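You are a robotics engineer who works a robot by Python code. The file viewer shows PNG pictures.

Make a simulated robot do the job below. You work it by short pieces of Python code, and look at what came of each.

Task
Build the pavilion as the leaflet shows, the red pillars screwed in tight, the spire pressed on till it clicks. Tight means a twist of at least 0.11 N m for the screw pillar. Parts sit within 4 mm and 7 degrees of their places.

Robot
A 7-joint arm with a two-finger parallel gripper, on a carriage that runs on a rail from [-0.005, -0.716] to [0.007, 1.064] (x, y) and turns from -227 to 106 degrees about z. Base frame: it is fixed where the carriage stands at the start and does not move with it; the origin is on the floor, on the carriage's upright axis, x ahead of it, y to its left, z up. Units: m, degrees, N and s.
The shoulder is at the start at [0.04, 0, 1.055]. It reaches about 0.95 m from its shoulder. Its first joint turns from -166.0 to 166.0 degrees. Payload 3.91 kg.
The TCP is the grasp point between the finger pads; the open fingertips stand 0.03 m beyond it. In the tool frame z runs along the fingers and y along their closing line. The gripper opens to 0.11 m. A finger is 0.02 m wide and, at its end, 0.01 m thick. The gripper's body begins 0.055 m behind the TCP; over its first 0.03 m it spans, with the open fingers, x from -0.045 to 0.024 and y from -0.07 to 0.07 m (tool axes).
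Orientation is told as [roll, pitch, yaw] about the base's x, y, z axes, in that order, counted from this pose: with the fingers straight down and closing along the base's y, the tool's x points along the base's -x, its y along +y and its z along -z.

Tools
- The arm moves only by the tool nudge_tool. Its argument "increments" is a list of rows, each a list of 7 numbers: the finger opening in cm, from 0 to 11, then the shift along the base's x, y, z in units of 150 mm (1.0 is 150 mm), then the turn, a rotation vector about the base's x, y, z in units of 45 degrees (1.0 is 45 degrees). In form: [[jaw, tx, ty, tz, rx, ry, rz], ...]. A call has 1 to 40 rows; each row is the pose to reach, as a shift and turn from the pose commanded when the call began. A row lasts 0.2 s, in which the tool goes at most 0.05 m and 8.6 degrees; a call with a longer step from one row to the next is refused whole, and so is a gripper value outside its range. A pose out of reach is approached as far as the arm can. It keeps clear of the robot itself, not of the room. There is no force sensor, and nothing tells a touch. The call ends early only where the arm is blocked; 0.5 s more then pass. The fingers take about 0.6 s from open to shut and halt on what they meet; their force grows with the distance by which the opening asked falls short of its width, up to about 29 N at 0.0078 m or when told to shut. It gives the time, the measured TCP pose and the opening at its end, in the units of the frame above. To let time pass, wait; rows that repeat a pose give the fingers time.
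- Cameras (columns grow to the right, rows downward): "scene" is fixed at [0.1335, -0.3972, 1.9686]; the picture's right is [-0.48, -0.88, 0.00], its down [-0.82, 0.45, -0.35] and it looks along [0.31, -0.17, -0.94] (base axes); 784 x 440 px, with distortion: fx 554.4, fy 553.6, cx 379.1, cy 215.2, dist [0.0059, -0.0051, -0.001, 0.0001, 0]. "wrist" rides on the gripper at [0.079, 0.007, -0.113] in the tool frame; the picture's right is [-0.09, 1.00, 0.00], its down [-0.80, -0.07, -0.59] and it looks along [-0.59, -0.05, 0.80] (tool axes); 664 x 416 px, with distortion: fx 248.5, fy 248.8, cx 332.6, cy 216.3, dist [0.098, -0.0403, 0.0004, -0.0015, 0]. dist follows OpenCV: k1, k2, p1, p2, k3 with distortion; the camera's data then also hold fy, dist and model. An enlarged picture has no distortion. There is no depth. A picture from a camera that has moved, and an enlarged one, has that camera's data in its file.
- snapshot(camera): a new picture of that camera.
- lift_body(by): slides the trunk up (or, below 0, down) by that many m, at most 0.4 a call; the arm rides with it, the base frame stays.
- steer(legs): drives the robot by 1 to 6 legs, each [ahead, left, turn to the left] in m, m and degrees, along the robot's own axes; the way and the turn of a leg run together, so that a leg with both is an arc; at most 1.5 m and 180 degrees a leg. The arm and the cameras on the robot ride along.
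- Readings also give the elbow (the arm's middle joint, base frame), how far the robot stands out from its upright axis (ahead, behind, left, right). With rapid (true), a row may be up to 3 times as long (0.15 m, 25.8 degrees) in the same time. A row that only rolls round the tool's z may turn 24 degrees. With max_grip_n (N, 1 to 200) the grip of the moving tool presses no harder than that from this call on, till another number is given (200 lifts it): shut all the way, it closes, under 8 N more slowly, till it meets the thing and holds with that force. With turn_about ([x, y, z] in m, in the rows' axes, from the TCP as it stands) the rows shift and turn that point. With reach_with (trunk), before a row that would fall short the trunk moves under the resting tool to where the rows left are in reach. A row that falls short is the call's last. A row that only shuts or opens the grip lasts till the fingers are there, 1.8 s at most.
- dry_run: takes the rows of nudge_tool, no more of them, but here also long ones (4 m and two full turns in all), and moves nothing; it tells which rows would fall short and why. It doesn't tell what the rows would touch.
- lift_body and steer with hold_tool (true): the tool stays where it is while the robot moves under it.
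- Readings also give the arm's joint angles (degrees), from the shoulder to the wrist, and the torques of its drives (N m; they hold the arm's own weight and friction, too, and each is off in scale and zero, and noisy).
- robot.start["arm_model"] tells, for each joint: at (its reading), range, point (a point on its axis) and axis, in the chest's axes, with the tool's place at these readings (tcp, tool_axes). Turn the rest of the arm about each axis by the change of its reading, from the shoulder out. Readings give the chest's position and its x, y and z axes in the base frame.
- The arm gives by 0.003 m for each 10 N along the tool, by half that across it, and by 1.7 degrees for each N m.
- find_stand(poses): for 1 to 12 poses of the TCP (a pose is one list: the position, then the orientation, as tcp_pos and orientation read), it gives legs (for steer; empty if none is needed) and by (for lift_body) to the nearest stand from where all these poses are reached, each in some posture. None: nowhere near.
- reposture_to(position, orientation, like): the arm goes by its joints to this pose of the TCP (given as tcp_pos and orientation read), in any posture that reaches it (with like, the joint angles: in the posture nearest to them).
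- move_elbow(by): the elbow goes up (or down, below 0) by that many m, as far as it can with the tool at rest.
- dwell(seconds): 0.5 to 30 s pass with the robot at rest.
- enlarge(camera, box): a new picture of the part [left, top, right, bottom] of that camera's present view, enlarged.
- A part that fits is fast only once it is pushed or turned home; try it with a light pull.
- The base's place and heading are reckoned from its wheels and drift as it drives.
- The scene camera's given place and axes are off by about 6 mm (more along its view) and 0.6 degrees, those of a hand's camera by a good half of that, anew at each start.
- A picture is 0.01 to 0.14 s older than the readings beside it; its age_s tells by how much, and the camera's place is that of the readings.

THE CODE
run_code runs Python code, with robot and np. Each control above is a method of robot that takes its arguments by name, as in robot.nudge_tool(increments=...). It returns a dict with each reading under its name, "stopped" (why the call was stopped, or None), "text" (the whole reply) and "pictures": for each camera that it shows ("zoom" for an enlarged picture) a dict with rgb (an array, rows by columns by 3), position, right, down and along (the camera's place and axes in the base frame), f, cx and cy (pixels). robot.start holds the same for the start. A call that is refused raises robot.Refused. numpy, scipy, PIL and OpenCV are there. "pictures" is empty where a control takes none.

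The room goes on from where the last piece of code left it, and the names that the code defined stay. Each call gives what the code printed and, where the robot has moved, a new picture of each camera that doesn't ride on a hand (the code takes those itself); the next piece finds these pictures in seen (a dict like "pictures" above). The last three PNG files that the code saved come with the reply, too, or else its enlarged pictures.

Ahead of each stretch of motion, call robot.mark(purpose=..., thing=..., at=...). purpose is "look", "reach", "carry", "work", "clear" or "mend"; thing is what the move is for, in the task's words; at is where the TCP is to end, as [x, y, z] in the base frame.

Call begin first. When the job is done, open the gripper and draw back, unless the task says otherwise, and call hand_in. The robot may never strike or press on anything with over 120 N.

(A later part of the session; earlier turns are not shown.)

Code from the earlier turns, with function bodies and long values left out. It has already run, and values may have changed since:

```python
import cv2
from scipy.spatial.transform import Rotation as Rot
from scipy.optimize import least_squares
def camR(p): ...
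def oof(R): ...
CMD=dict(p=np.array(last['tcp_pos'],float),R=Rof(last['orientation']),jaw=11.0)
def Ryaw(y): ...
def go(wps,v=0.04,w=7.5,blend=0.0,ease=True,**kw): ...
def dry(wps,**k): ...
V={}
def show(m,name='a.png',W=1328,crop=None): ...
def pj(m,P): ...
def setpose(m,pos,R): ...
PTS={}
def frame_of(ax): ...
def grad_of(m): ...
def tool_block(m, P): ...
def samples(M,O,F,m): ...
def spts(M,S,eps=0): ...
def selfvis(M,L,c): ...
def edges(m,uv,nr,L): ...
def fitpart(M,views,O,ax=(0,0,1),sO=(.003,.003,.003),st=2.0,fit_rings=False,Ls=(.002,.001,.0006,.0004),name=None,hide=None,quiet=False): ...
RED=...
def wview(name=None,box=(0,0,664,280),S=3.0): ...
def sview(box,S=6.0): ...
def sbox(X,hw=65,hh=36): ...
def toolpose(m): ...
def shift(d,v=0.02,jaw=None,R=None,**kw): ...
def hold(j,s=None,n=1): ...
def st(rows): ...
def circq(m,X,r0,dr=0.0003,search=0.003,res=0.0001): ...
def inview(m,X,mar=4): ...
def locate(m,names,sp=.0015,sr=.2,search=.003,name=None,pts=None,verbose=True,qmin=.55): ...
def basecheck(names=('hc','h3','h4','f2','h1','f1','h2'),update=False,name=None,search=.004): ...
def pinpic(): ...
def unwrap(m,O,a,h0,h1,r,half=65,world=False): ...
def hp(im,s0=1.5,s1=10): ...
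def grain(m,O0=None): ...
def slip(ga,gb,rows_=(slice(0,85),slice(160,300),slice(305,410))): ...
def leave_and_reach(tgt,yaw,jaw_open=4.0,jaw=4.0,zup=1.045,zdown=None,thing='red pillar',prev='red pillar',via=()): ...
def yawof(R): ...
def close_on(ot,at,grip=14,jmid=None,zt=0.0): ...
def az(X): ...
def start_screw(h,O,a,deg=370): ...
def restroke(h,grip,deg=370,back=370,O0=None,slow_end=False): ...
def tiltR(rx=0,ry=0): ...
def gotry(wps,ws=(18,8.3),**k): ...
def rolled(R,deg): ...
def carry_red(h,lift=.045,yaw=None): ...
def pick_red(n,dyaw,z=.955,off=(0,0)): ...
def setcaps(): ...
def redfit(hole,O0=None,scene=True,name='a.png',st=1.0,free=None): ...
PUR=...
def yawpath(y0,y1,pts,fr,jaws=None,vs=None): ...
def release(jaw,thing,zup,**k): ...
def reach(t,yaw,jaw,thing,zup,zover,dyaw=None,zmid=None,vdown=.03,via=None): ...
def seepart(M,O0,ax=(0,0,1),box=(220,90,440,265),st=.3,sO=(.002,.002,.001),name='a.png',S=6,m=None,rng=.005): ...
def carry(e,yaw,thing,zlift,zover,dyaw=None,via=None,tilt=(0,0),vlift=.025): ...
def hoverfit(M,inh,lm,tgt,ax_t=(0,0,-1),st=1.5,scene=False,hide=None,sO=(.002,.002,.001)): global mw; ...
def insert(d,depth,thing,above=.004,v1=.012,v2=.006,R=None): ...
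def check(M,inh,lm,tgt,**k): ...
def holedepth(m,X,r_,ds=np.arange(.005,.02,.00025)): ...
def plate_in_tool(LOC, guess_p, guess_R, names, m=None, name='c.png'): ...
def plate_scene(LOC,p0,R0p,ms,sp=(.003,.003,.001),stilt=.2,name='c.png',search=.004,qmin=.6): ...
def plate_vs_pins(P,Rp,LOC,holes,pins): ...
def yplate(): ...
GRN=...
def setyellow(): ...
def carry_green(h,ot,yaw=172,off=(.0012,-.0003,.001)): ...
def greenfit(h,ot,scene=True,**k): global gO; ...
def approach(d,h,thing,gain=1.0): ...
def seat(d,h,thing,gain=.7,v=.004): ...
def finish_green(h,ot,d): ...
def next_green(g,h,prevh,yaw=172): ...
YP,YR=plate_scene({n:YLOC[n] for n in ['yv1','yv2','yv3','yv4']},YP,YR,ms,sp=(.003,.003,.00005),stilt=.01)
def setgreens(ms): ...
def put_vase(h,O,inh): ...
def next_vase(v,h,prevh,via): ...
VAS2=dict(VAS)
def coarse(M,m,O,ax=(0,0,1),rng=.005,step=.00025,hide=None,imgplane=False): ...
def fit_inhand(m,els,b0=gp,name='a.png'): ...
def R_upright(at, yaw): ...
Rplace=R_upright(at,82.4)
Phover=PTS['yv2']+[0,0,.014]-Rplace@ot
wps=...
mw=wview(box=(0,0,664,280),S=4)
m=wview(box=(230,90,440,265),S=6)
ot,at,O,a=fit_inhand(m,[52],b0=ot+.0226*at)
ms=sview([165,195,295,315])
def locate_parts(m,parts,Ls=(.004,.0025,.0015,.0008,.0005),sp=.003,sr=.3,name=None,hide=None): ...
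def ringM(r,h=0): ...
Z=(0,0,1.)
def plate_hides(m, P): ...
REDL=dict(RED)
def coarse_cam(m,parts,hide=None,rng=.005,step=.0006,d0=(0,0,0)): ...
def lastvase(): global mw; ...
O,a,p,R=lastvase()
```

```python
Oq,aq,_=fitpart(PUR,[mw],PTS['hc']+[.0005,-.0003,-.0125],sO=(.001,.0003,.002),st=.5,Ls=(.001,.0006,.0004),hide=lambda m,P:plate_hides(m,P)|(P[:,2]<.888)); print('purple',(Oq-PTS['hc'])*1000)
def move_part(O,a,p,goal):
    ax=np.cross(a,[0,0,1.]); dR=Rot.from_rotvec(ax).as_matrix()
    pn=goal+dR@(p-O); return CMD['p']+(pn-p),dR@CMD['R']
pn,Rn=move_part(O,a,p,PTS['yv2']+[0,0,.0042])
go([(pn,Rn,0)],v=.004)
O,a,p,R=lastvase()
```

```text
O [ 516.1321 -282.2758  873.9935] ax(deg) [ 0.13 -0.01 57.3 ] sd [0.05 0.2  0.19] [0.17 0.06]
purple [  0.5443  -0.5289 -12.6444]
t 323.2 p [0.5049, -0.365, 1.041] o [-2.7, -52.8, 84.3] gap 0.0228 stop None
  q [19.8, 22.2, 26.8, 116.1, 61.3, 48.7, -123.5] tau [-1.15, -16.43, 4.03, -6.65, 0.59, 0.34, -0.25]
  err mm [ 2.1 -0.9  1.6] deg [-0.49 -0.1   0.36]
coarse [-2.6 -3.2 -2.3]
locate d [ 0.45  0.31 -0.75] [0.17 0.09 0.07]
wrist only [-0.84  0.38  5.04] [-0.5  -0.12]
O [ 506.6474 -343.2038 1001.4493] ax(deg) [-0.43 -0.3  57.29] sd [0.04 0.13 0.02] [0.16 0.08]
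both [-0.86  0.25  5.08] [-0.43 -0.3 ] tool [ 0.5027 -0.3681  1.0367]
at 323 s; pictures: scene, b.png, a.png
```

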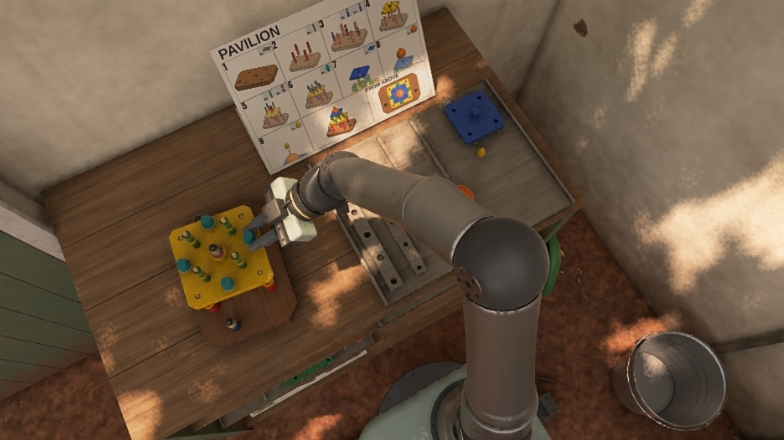

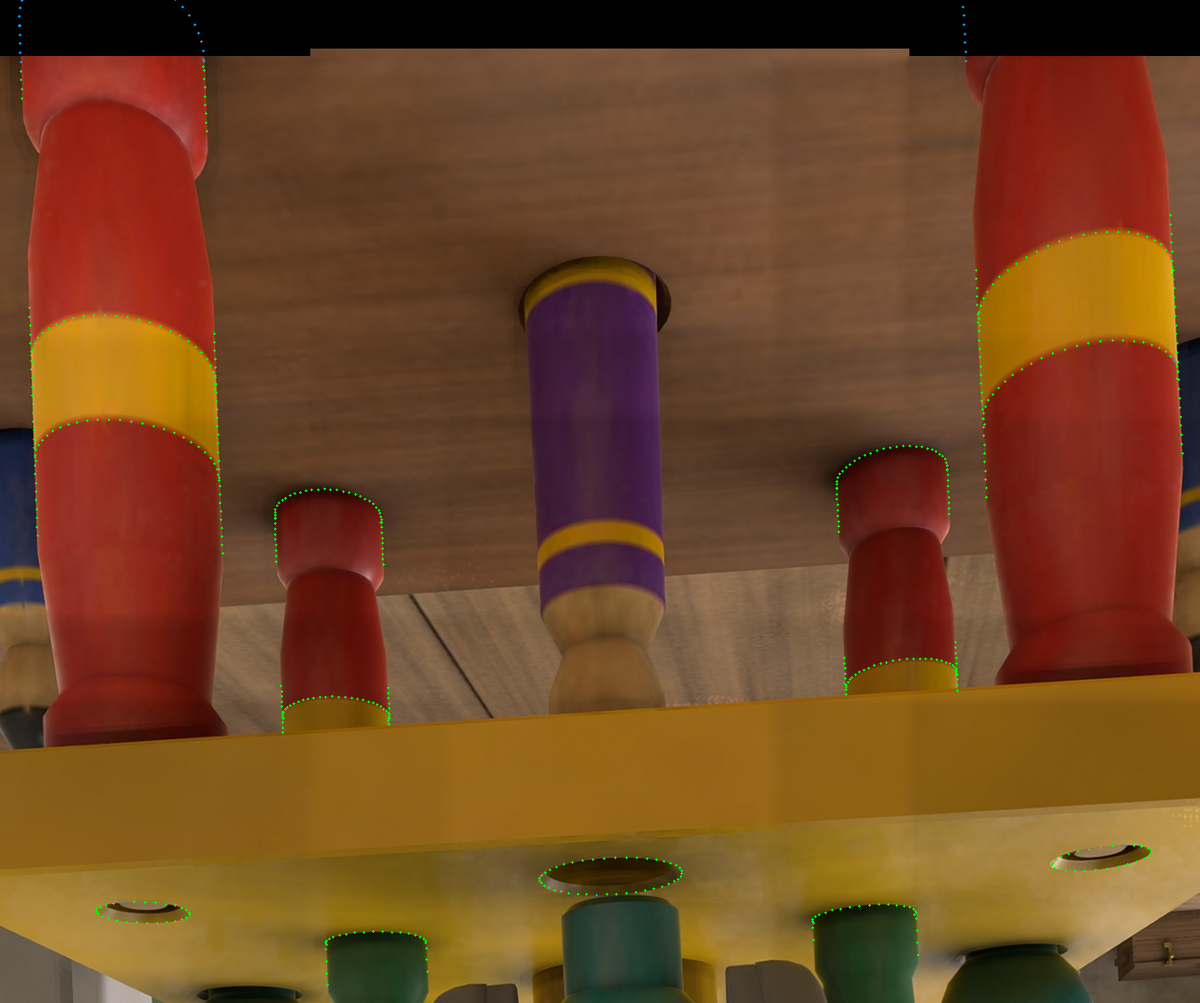

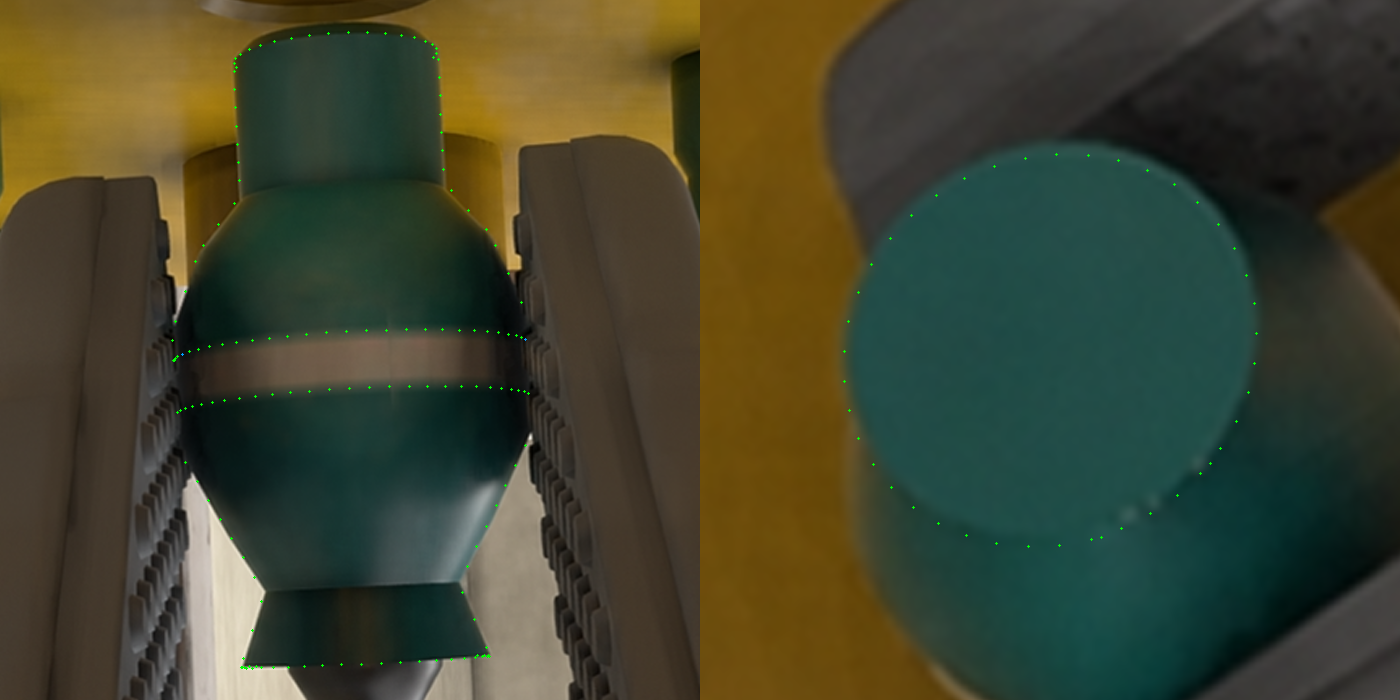

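```python
seat(np.array([-.0007,.0002,.0051]),-.0062,'vase')
mz=wview(box=(270,130,410,240),S=6); show(mz,'c.png',W=1200)
O,a,p,R=lastvase()
```

```text
t 324.6 p [0.5049, -0.3663, 1.0282] o [-2.7, -52.8, 84.3] gap 0.0228 stop None
  q [19.8, 23.5, 26.9, 116.6, 61.9, 47.7, -125.2] tau [-0.83, -16.84, 3.82, -6.57, 0.53, 0.34, -0.21]
  err mm [ 1.6 -2.1  0.1] deg [-0.49 -0.1   0.36]
coarse [-0.8 -2.6 -2.3]
locate d [ 0.34 -0.75 -0.49] [0.23 0.13 0.07]
wrist only [-0.31  0.89 -6.2 ] [-0.53 -0.23]
O [ 507.1313 -342.8173  990.207 ] ax(deg) [-0.49 -0.62 57.29] sd [0.06 0.17 0.03] [0.21 0.11]
both [-0.37  0.64 -6.16] [-0.49 -0.62] tool [ 0.5031 -0.3684  1.0254]
at 325 s; pictures: scene, c.png, b.png, a.png
```

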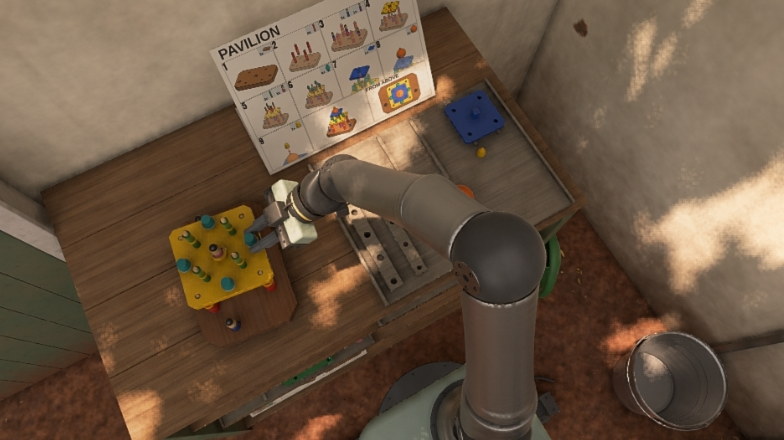

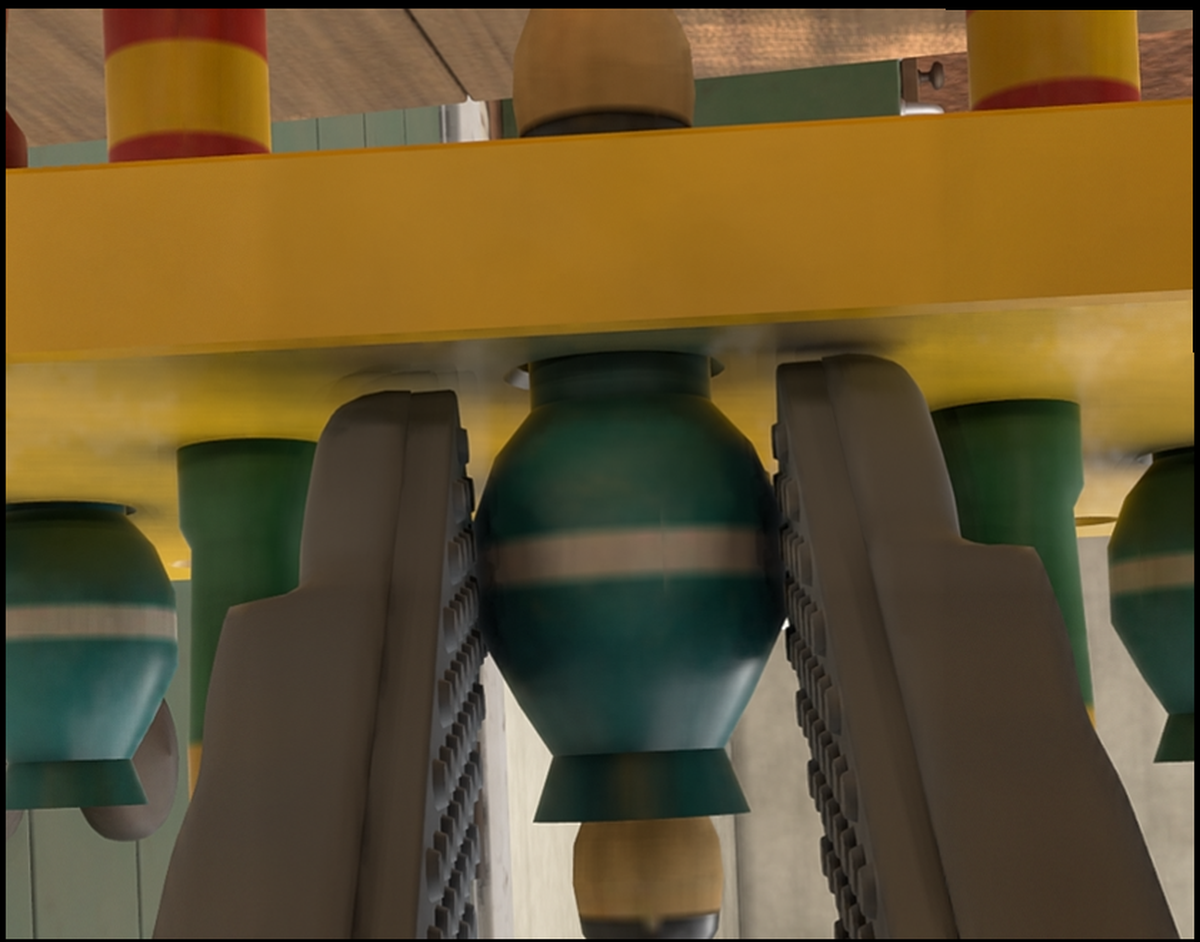

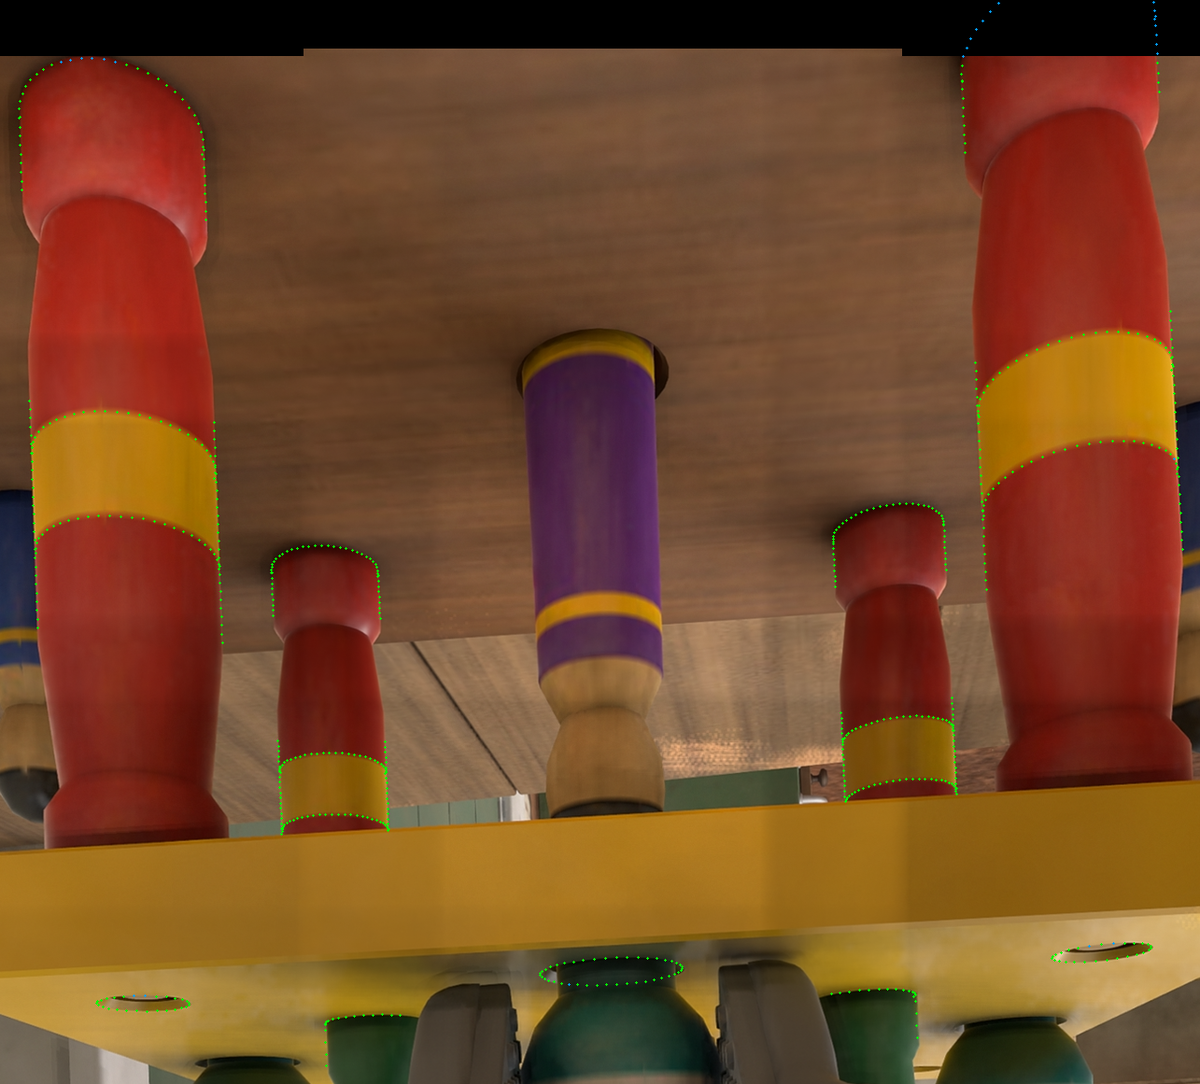

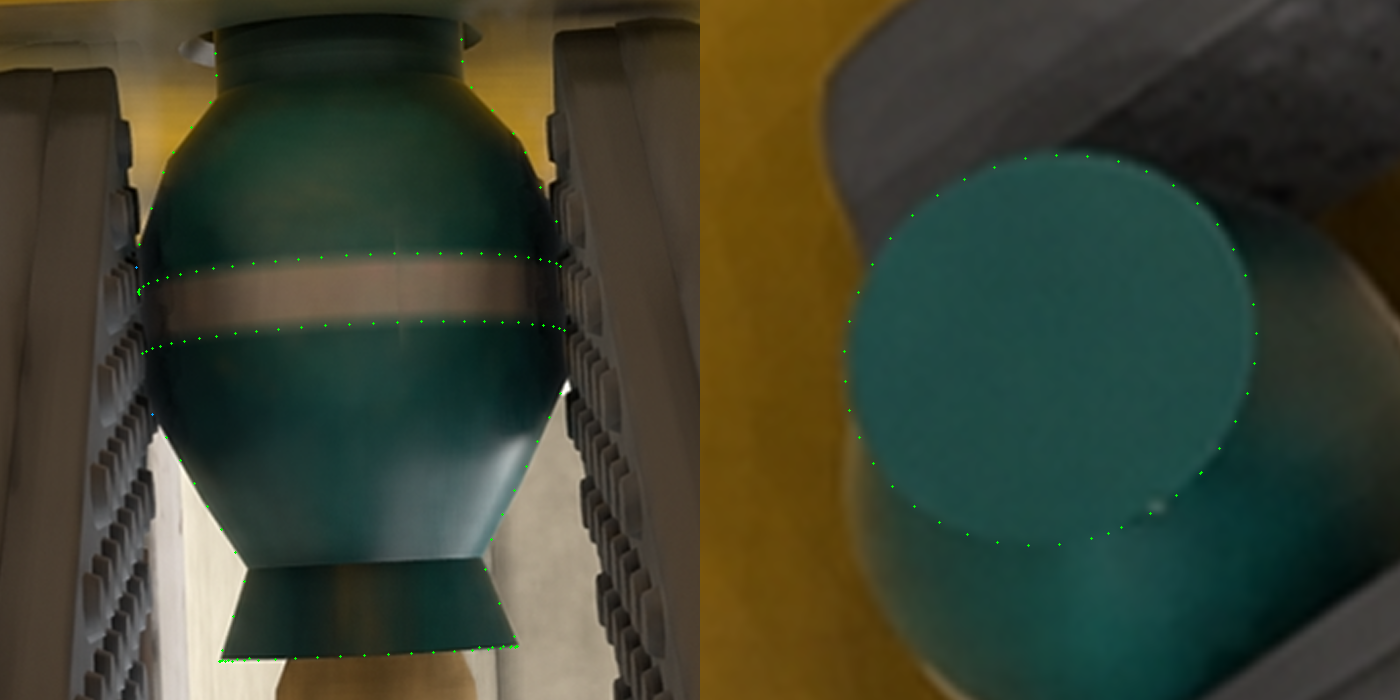

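```python
import inspect
release(3.4,'vase',1.09)
m=wview('w.png',box=(200,0,480,260),S=4)
ms=sview([165,195,280,315]); show(ms,'s.png',1000)
```

```text
t 325.2 p [0.5048, -0.3664, 1.0283] o [-2.6, -52.8, 84.2] gap 0.0339 stop None
  q [19.8, 23.5, 26.9, 116.6, 61.9, 47.8, -125.1] tau [-0.69, -16.03, 3.92, -6.44, 0.46, 0.36, -0.25]
  err mm [ 1.5 -2.2  0.2] deg [-0.48 -0.04  0.34]
at 325 s; pictures: scene, s.png
```

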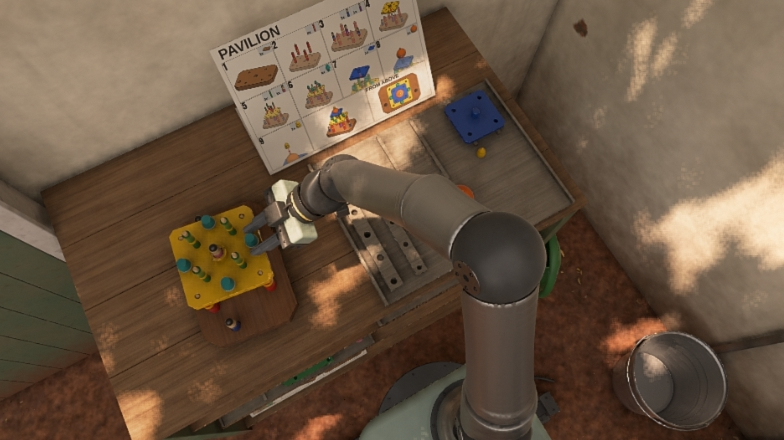

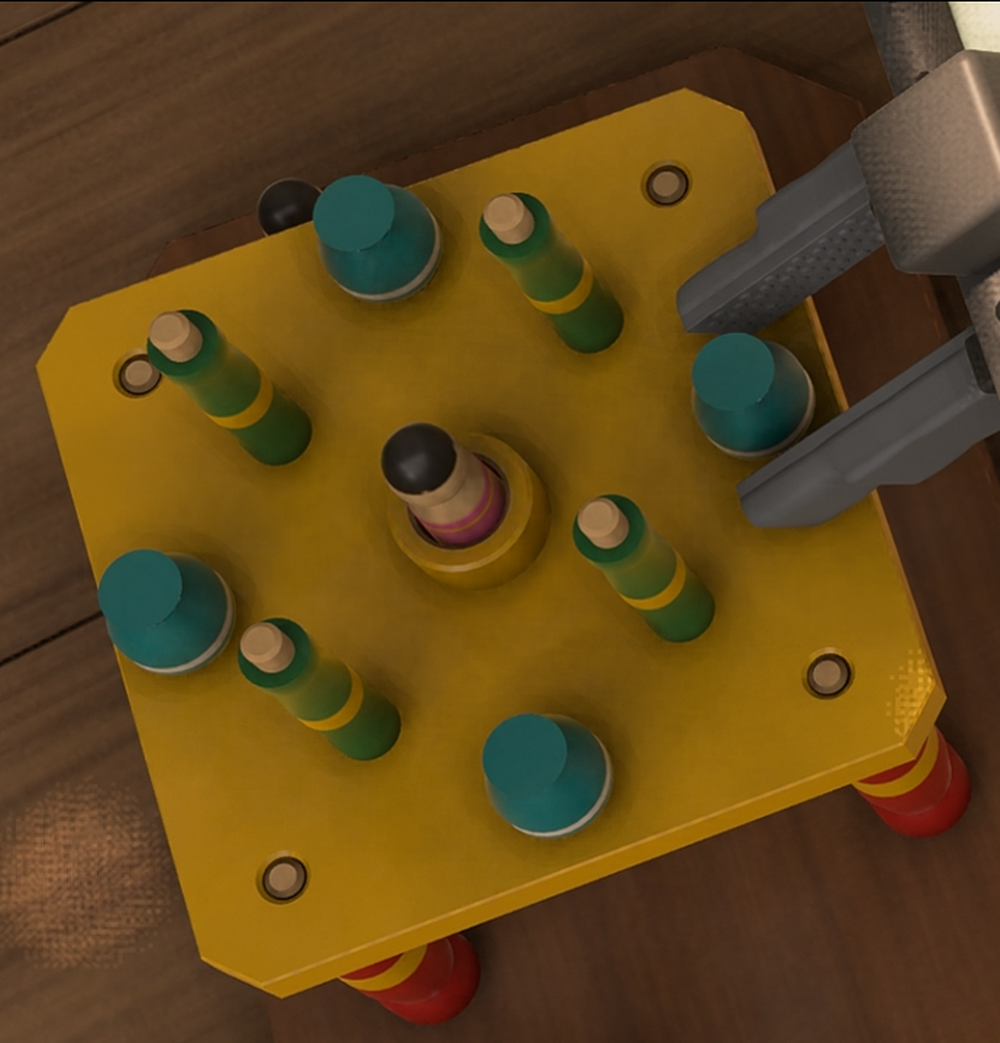

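```python
try:
    O,a,p,R=lastvase()
except Exception as e:
    print('err',e)
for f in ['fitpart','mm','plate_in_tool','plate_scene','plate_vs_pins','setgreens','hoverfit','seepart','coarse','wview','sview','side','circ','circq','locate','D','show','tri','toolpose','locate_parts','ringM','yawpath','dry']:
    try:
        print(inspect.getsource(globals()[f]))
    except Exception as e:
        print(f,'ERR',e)
```

```text
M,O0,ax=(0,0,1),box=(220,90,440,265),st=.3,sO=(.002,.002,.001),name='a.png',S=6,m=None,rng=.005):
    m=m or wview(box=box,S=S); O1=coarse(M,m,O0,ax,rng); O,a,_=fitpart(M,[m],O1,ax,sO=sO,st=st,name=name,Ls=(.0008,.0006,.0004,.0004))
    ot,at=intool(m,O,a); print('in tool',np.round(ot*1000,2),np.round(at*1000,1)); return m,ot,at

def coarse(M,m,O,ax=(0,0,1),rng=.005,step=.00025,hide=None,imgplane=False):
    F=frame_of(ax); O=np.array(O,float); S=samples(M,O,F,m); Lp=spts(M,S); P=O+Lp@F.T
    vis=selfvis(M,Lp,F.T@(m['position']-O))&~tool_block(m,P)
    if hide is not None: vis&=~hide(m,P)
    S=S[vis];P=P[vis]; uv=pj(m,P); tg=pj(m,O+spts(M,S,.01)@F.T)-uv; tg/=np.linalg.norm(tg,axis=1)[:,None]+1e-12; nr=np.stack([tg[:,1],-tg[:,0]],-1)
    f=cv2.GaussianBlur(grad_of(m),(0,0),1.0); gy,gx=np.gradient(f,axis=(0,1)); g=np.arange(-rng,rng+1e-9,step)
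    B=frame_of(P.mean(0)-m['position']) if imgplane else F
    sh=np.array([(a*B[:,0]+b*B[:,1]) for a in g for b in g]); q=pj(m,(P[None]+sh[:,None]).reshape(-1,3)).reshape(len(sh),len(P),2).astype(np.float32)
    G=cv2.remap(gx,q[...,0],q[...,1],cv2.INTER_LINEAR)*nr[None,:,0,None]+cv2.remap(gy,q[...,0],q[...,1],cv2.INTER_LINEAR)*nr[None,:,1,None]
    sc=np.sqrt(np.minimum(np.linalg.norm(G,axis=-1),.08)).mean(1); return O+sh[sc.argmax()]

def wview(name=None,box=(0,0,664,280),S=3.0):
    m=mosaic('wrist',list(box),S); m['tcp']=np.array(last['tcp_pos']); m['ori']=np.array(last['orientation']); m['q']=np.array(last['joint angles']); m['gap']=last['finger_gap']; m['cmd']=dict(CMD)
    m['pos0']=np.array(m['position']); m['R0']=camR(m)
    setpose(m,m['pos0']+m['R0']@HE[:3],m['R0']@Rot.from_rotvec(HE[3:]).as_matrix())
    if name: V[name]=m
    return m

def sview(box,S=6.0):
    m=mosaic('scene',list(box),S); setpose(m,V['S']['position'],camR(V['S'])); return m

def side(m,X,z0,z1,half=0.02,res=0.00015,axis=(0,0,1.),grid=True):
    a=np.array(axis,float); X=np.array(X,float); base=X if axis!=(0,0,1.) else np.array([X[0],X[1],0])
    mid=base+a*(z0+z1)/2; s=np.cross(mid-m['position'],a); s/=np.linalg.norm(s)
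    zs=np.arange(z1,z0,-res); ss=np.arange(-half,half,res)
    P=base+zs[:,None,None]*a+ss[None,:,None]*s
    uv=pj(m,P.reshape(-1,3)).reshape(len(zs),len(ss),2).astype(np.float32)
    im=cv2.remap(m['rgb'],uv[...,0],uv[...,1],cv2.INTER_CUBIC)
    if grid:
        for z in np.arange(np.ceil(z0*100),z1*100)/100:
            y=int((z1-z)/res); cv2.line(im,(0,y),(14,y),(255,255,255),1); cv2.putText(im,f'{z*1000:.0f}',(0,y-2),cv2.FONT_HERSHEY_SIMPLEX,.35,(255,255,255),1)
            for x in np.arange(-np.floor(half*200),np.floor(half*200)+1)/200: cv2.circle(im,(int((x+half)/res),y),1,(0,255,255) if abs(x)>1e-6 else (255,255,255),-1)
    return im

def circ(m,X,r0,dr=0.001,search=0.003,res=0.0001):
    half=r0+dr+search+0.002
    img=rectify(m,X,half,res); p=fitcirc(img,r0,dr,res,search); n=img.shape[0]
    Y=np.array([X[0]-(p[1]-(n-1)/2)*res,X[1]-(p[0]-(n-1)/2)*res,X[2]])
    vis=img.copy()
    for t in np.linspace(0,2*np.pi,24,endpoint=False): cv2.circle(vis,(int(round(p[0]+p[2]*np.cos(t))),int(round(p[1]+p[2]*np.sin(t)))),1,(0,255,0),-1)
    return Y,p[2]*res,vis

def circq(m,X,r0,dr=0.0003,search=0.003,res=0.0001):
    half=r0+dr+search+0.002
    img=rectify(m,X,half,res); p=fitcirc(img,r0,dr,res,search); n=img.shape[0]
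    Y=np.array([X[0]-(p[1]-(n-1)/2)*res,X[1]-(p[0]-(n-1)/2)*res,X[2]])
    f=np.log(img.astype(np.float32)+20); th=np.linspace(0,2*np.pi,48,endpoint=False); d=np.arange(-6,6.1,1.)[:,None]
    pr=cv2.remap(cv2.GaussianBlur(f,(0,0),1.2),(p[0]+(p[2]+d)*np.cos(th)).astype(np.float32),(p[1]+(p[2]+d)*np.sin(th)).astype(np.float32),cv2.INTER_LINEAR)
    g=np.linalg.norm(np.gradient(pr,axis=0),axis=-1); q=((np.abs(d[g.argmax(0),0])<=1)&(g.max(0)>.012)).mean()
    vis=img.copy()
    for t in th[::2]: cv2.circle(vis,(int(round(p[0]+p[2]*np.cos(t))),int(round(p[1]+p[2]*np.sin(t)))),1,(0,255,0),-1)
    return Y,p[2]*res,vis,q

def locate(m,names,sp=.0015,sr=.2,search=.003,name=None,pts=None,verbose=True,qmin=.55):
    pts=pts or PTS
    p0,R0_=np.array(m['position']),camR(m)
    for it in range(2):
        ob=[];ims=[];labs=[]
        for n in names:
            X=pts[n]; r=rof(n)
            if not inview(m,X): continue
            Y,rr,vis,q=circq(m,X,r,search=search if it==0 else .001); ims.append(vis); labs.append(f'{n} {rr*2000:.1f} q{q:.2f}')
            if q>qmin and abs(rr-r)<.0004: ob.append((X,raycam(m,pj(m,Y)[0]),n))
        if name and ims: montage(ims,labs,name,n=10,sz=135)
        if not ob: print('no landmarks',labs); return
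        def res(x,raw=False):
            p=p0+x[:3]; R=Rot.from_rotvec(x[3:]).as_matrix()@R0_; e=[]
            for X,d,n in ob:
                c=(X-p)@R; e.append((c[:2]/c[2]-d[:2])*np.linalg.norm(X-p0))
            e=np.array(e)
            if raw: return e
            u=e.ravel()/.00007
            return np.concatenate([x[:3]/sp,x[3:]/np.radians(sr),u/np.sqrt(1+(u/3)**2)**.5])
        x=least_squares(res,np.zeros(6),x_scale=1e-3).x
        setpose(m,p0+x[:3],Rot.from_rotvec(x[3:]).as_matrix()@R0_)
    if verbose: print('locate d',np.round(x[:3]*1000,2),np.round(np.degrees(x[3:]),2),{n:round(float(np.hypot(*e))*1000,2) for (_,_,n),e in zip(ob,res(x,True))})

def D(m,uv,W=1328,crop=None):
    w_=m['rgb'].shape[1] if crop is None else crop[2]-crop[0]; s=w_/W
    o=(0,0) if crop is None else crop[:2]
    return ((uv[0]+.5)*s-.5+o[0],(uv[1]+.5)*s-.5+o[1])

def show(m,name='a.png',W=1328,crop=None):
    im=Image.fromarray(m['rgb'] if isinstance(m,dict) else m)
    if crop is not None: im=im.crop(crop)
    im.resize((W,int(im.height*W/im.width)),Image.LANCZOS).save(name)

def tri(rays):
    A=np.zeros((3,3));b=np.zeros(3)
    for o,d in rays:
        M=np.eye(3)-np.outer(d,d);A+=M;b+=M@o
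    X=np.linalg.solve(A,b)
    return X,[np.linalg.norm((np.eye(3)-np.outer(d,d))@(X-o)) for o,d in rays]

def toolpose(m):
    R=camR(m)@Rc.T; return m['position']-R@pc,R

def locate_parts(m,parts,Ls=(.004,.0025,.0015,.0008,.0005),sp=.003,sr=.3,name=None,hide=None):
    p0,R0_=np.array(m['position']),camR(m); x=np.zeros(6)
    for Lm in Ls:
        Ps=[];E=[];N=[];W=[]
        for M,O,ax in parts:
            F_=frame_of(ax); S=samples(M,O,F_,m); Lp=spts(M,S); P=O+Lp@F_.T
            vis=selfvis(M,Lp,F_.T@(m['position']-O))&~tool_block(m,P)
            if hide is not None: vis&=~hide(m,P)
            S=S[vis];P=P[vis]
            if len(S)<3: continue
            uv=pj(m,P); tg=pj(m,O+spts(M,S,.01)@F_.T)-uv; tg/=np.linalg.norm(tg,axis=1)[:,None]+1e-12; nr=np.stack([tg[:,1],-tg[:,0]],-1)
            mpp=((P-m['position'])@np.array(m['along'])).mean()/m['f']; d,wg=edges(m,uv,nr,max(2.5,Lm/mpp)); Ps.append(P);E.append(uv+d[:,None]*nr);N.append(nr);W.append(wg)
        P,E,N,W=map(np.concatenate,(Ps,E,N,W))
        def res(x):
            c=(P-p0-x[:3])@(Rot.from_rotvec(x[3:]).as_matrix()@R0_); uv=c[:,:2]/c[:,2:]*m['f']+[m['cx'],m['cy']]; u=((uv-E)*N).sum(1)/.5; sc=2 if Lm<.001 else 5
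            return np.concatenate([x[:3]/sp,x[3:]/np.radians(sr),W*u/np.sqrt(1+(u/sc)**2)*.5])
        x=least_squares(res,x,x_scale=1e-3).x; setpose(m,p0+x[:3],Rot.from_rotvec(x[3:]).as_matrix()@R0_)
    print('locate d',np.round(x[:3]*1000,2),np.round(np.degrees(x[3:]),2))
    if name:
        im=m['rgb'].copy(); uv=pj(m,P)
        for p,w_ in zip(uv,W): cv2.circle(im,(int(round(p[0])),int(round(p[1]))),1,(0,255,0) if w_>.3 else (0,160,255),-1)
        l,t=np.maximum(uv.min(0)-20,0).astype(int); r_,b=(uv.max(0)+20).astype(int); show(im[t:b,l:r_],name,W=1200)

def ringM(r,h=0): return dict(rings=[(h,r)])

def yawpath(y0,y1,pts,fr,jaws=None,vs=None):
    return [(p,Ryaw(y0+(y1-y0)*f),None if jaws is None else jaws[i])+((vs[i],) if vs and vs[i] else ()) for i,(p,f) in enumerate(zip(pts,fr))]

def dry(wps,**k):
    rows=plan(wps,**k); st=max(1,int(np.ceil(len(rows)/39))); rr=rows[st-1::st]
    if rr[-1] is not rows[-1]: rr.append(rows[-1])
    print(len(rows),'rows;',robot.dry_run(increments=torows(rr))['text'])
at 325 s; pictures: b.png, a.png
```

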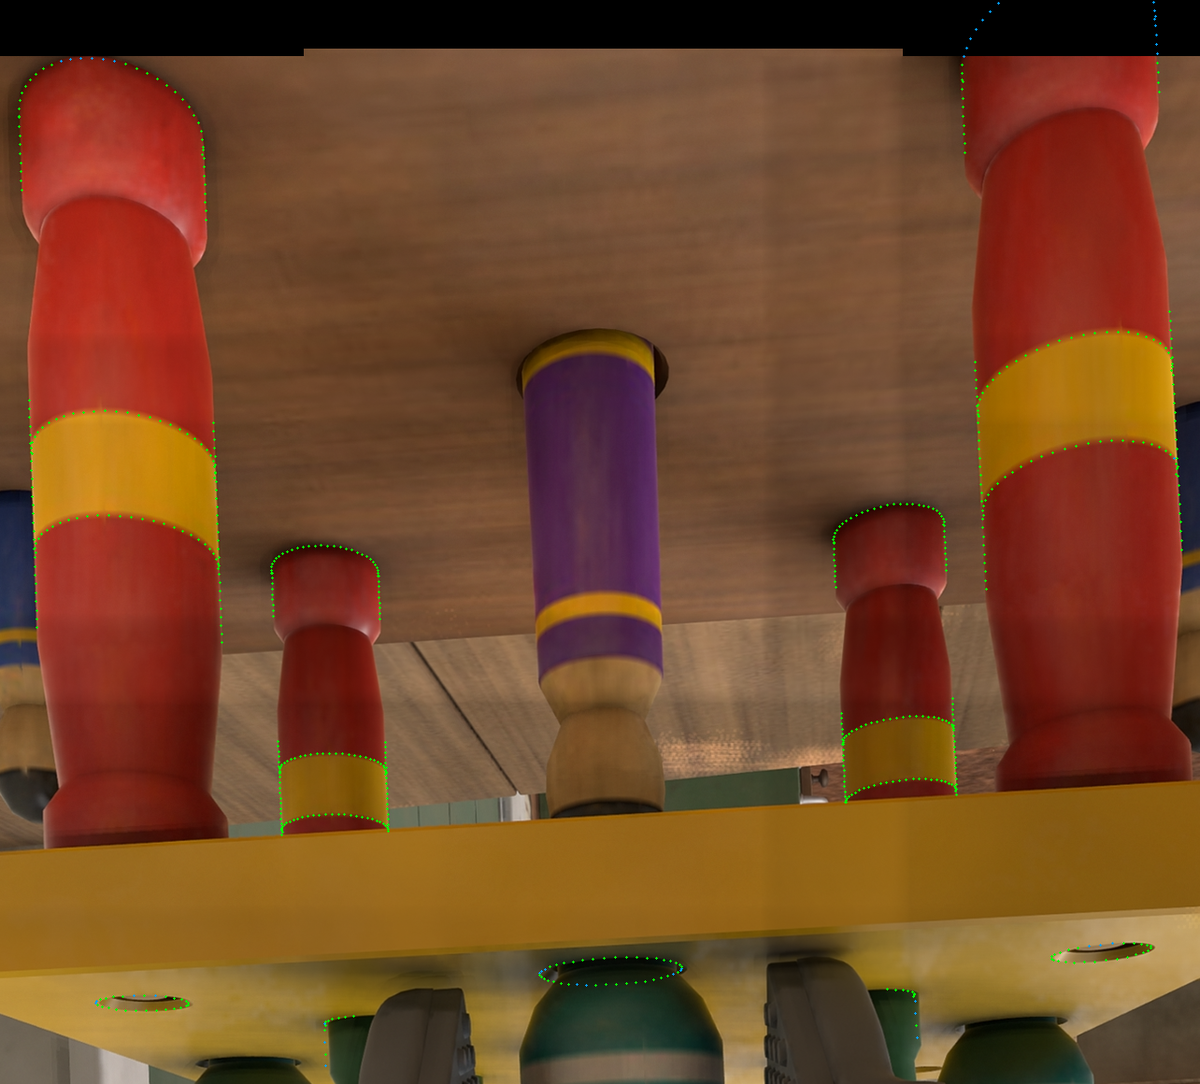

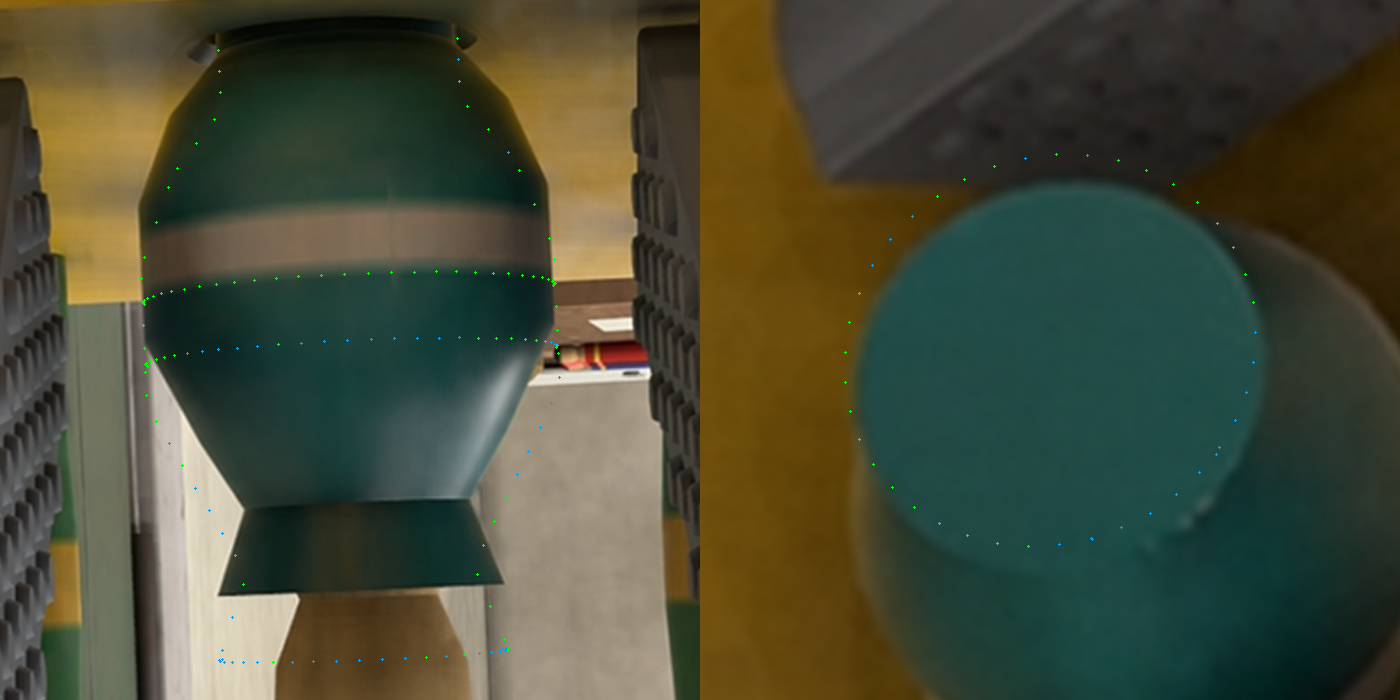

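```python
m=wview(box=(230,90,440,265),S=6); setpose(m,mw['position'],camR(mw)); ms=sview(sbox(PTS['yv2']+[0,0,.04]))
O0=PTS['yv2']+[0,0,-.009]
O,a,_=fitpart(VAS2,[m,ms],O0,(0,0,1),sO=(.002,.002,.002),st=2,Ls=(.0015,.001,.0006,.0004),name='a.png',hide=lambda m,P,O=O0:(P[:,2]<PTS['yv2'][2]+.001)|((P[:,2]<O[2]+.04)&('gap' not in m)))
print(np.round((O-PTS['yv2'])*1000,2),np.round(np.degrees(a[:2]),2))
```

```text
O [ 506.7351 -343.548   987.7594] ax(deg) [-0.1  -0.27 57.3 ] sd [0.06 0.13 0.02] [0.15 0.11]
[-0.77 -0.09 -8.61] [-0.1  -0.27]
at 325 s; pictures: a.png
```

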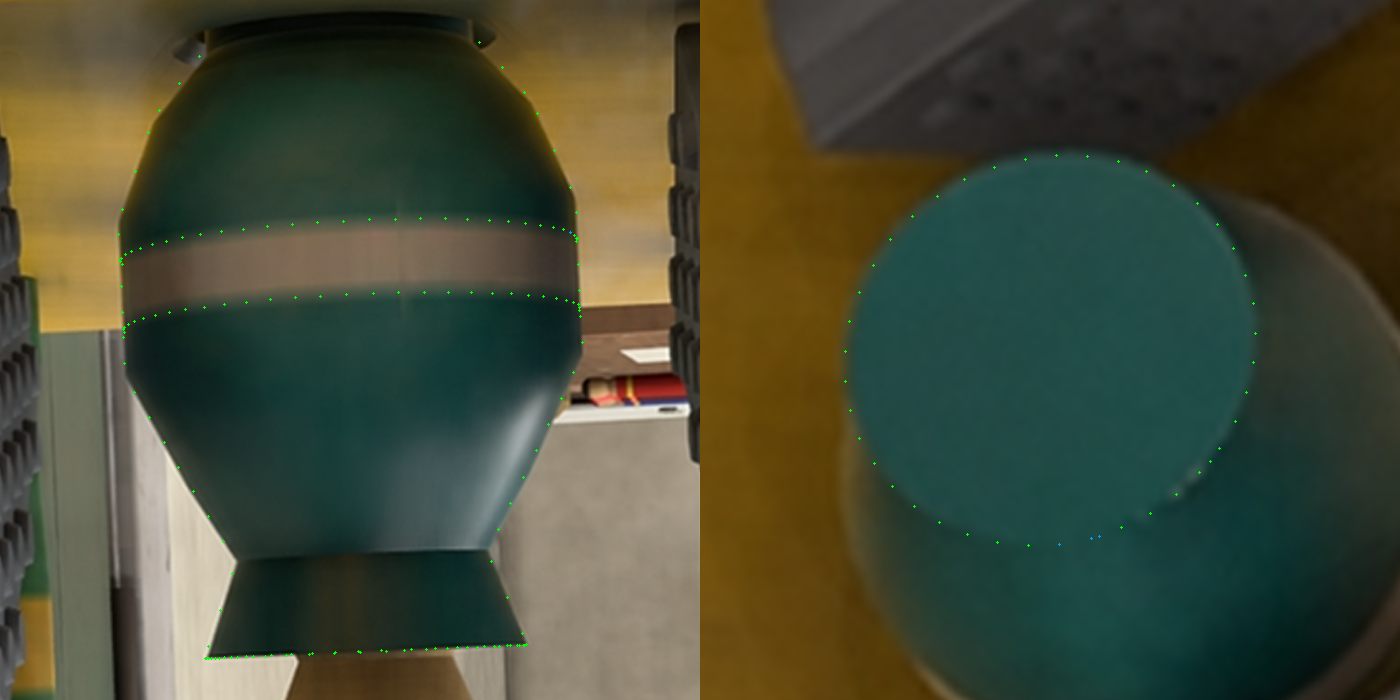

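```python
ms=sview([425,75,545,215]); show(ms,'a.png',1000)
ml=sview([320,0,440,125]); show(ml,'b.png',1100)
ml2=sview([255,90,375,175]); show(ml2,'c.png',1100)
print(list(V.keys())); print({k:np.round(v,4).tolist() for k,v in PTS.items()})
```

```text
['A', 'B', 'C', 'S', 'D', 'E', 'F', 'G', 'w.png']
{'b1': [0.5472, -0.9272, 0.8822], 'b2': [0.5474, -0.8592, 0.8823], 'f1': [0.6265, -0.2664, 0.8866], 'f2': [0.4126, -0.2377, 0.8867], 'g1': [0.5109, -0.6111, 0.9426], 'g2': [0.4549, -0.6108, 0.9426], 'g4': [0.343, -0.6102, 0.9426], 'h1': [0.5653, -0.3469, 0.8867], 'h2': [0.5807, -0.232, 0.8867], 'h3': [0.4658, -0.2166, 0.8867], 'h4': [0.4505, -0.3315, 0.8866], 'hc': [0.5156, -0.2817, 0.8866], 'r1': [0.5112, -0.5512, 0.9845], 'r2': [0.4552, -0.5509, 0.9845], 'v1': [0.3836, -0.6775, 0.9056], 'v2': [0.3571, -0.7843, 0.9056], 'v3': [0.3199, -0.837, 0.9056], 'yc1': [0.5655, -0.347, 0.9964], 'yc2': [0.4505, -0.3319, 0.9965], 'yc3': [0.4656, -0.2169, 0.9965], 'yc4': [0.5806, -0.232, 0.9965], 'yg1': [0.5449, -0.3201, 0.9964], 'yg2': [0.4775, -0.3113, 0.9965], 'yg3': [0.4862, -0.2438, 0.9964], 'yg4': [0.5537, -0.2527, 0.9964], 'yv1': [0.577, -0.2901, 0.9964], 'yv2': [0.5075, -0.3435, 0.9964], 'yv3': [0.4541, -0.2739, 0.9964], 'yv4': [0.5236, -0.2206, 0.9964], 'c1': [0.5653, -0.3469, 0.9837], 'c2': [0.5807, -0.232, 0.9837], 'c3': [0.4658, -0.2166, 0.9837], 'c4': [0.4505, -0.3315, 0.9836], 'yh': [0.5156, -0.282, 1.0124], 'k1': [0.5112, -0.5511, 0.8765], 'k2': [0.4552, -0.5508, 0.8765], 'k3': [0.3992, -0.5506, 0.8765], 'k4': [0.3432, -0.5502, 0.8765], 'e1': [0.5447, -0.3198, 1.0592], 'e2': [0.4777, -0.3109, 1.0593], 'e3': [0.4861, -0.244, 1.0592], 'e4': [0.5539, -0.2526, 1.0592]}
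at 325 s; pictures: a.png, b.png, c.png
```

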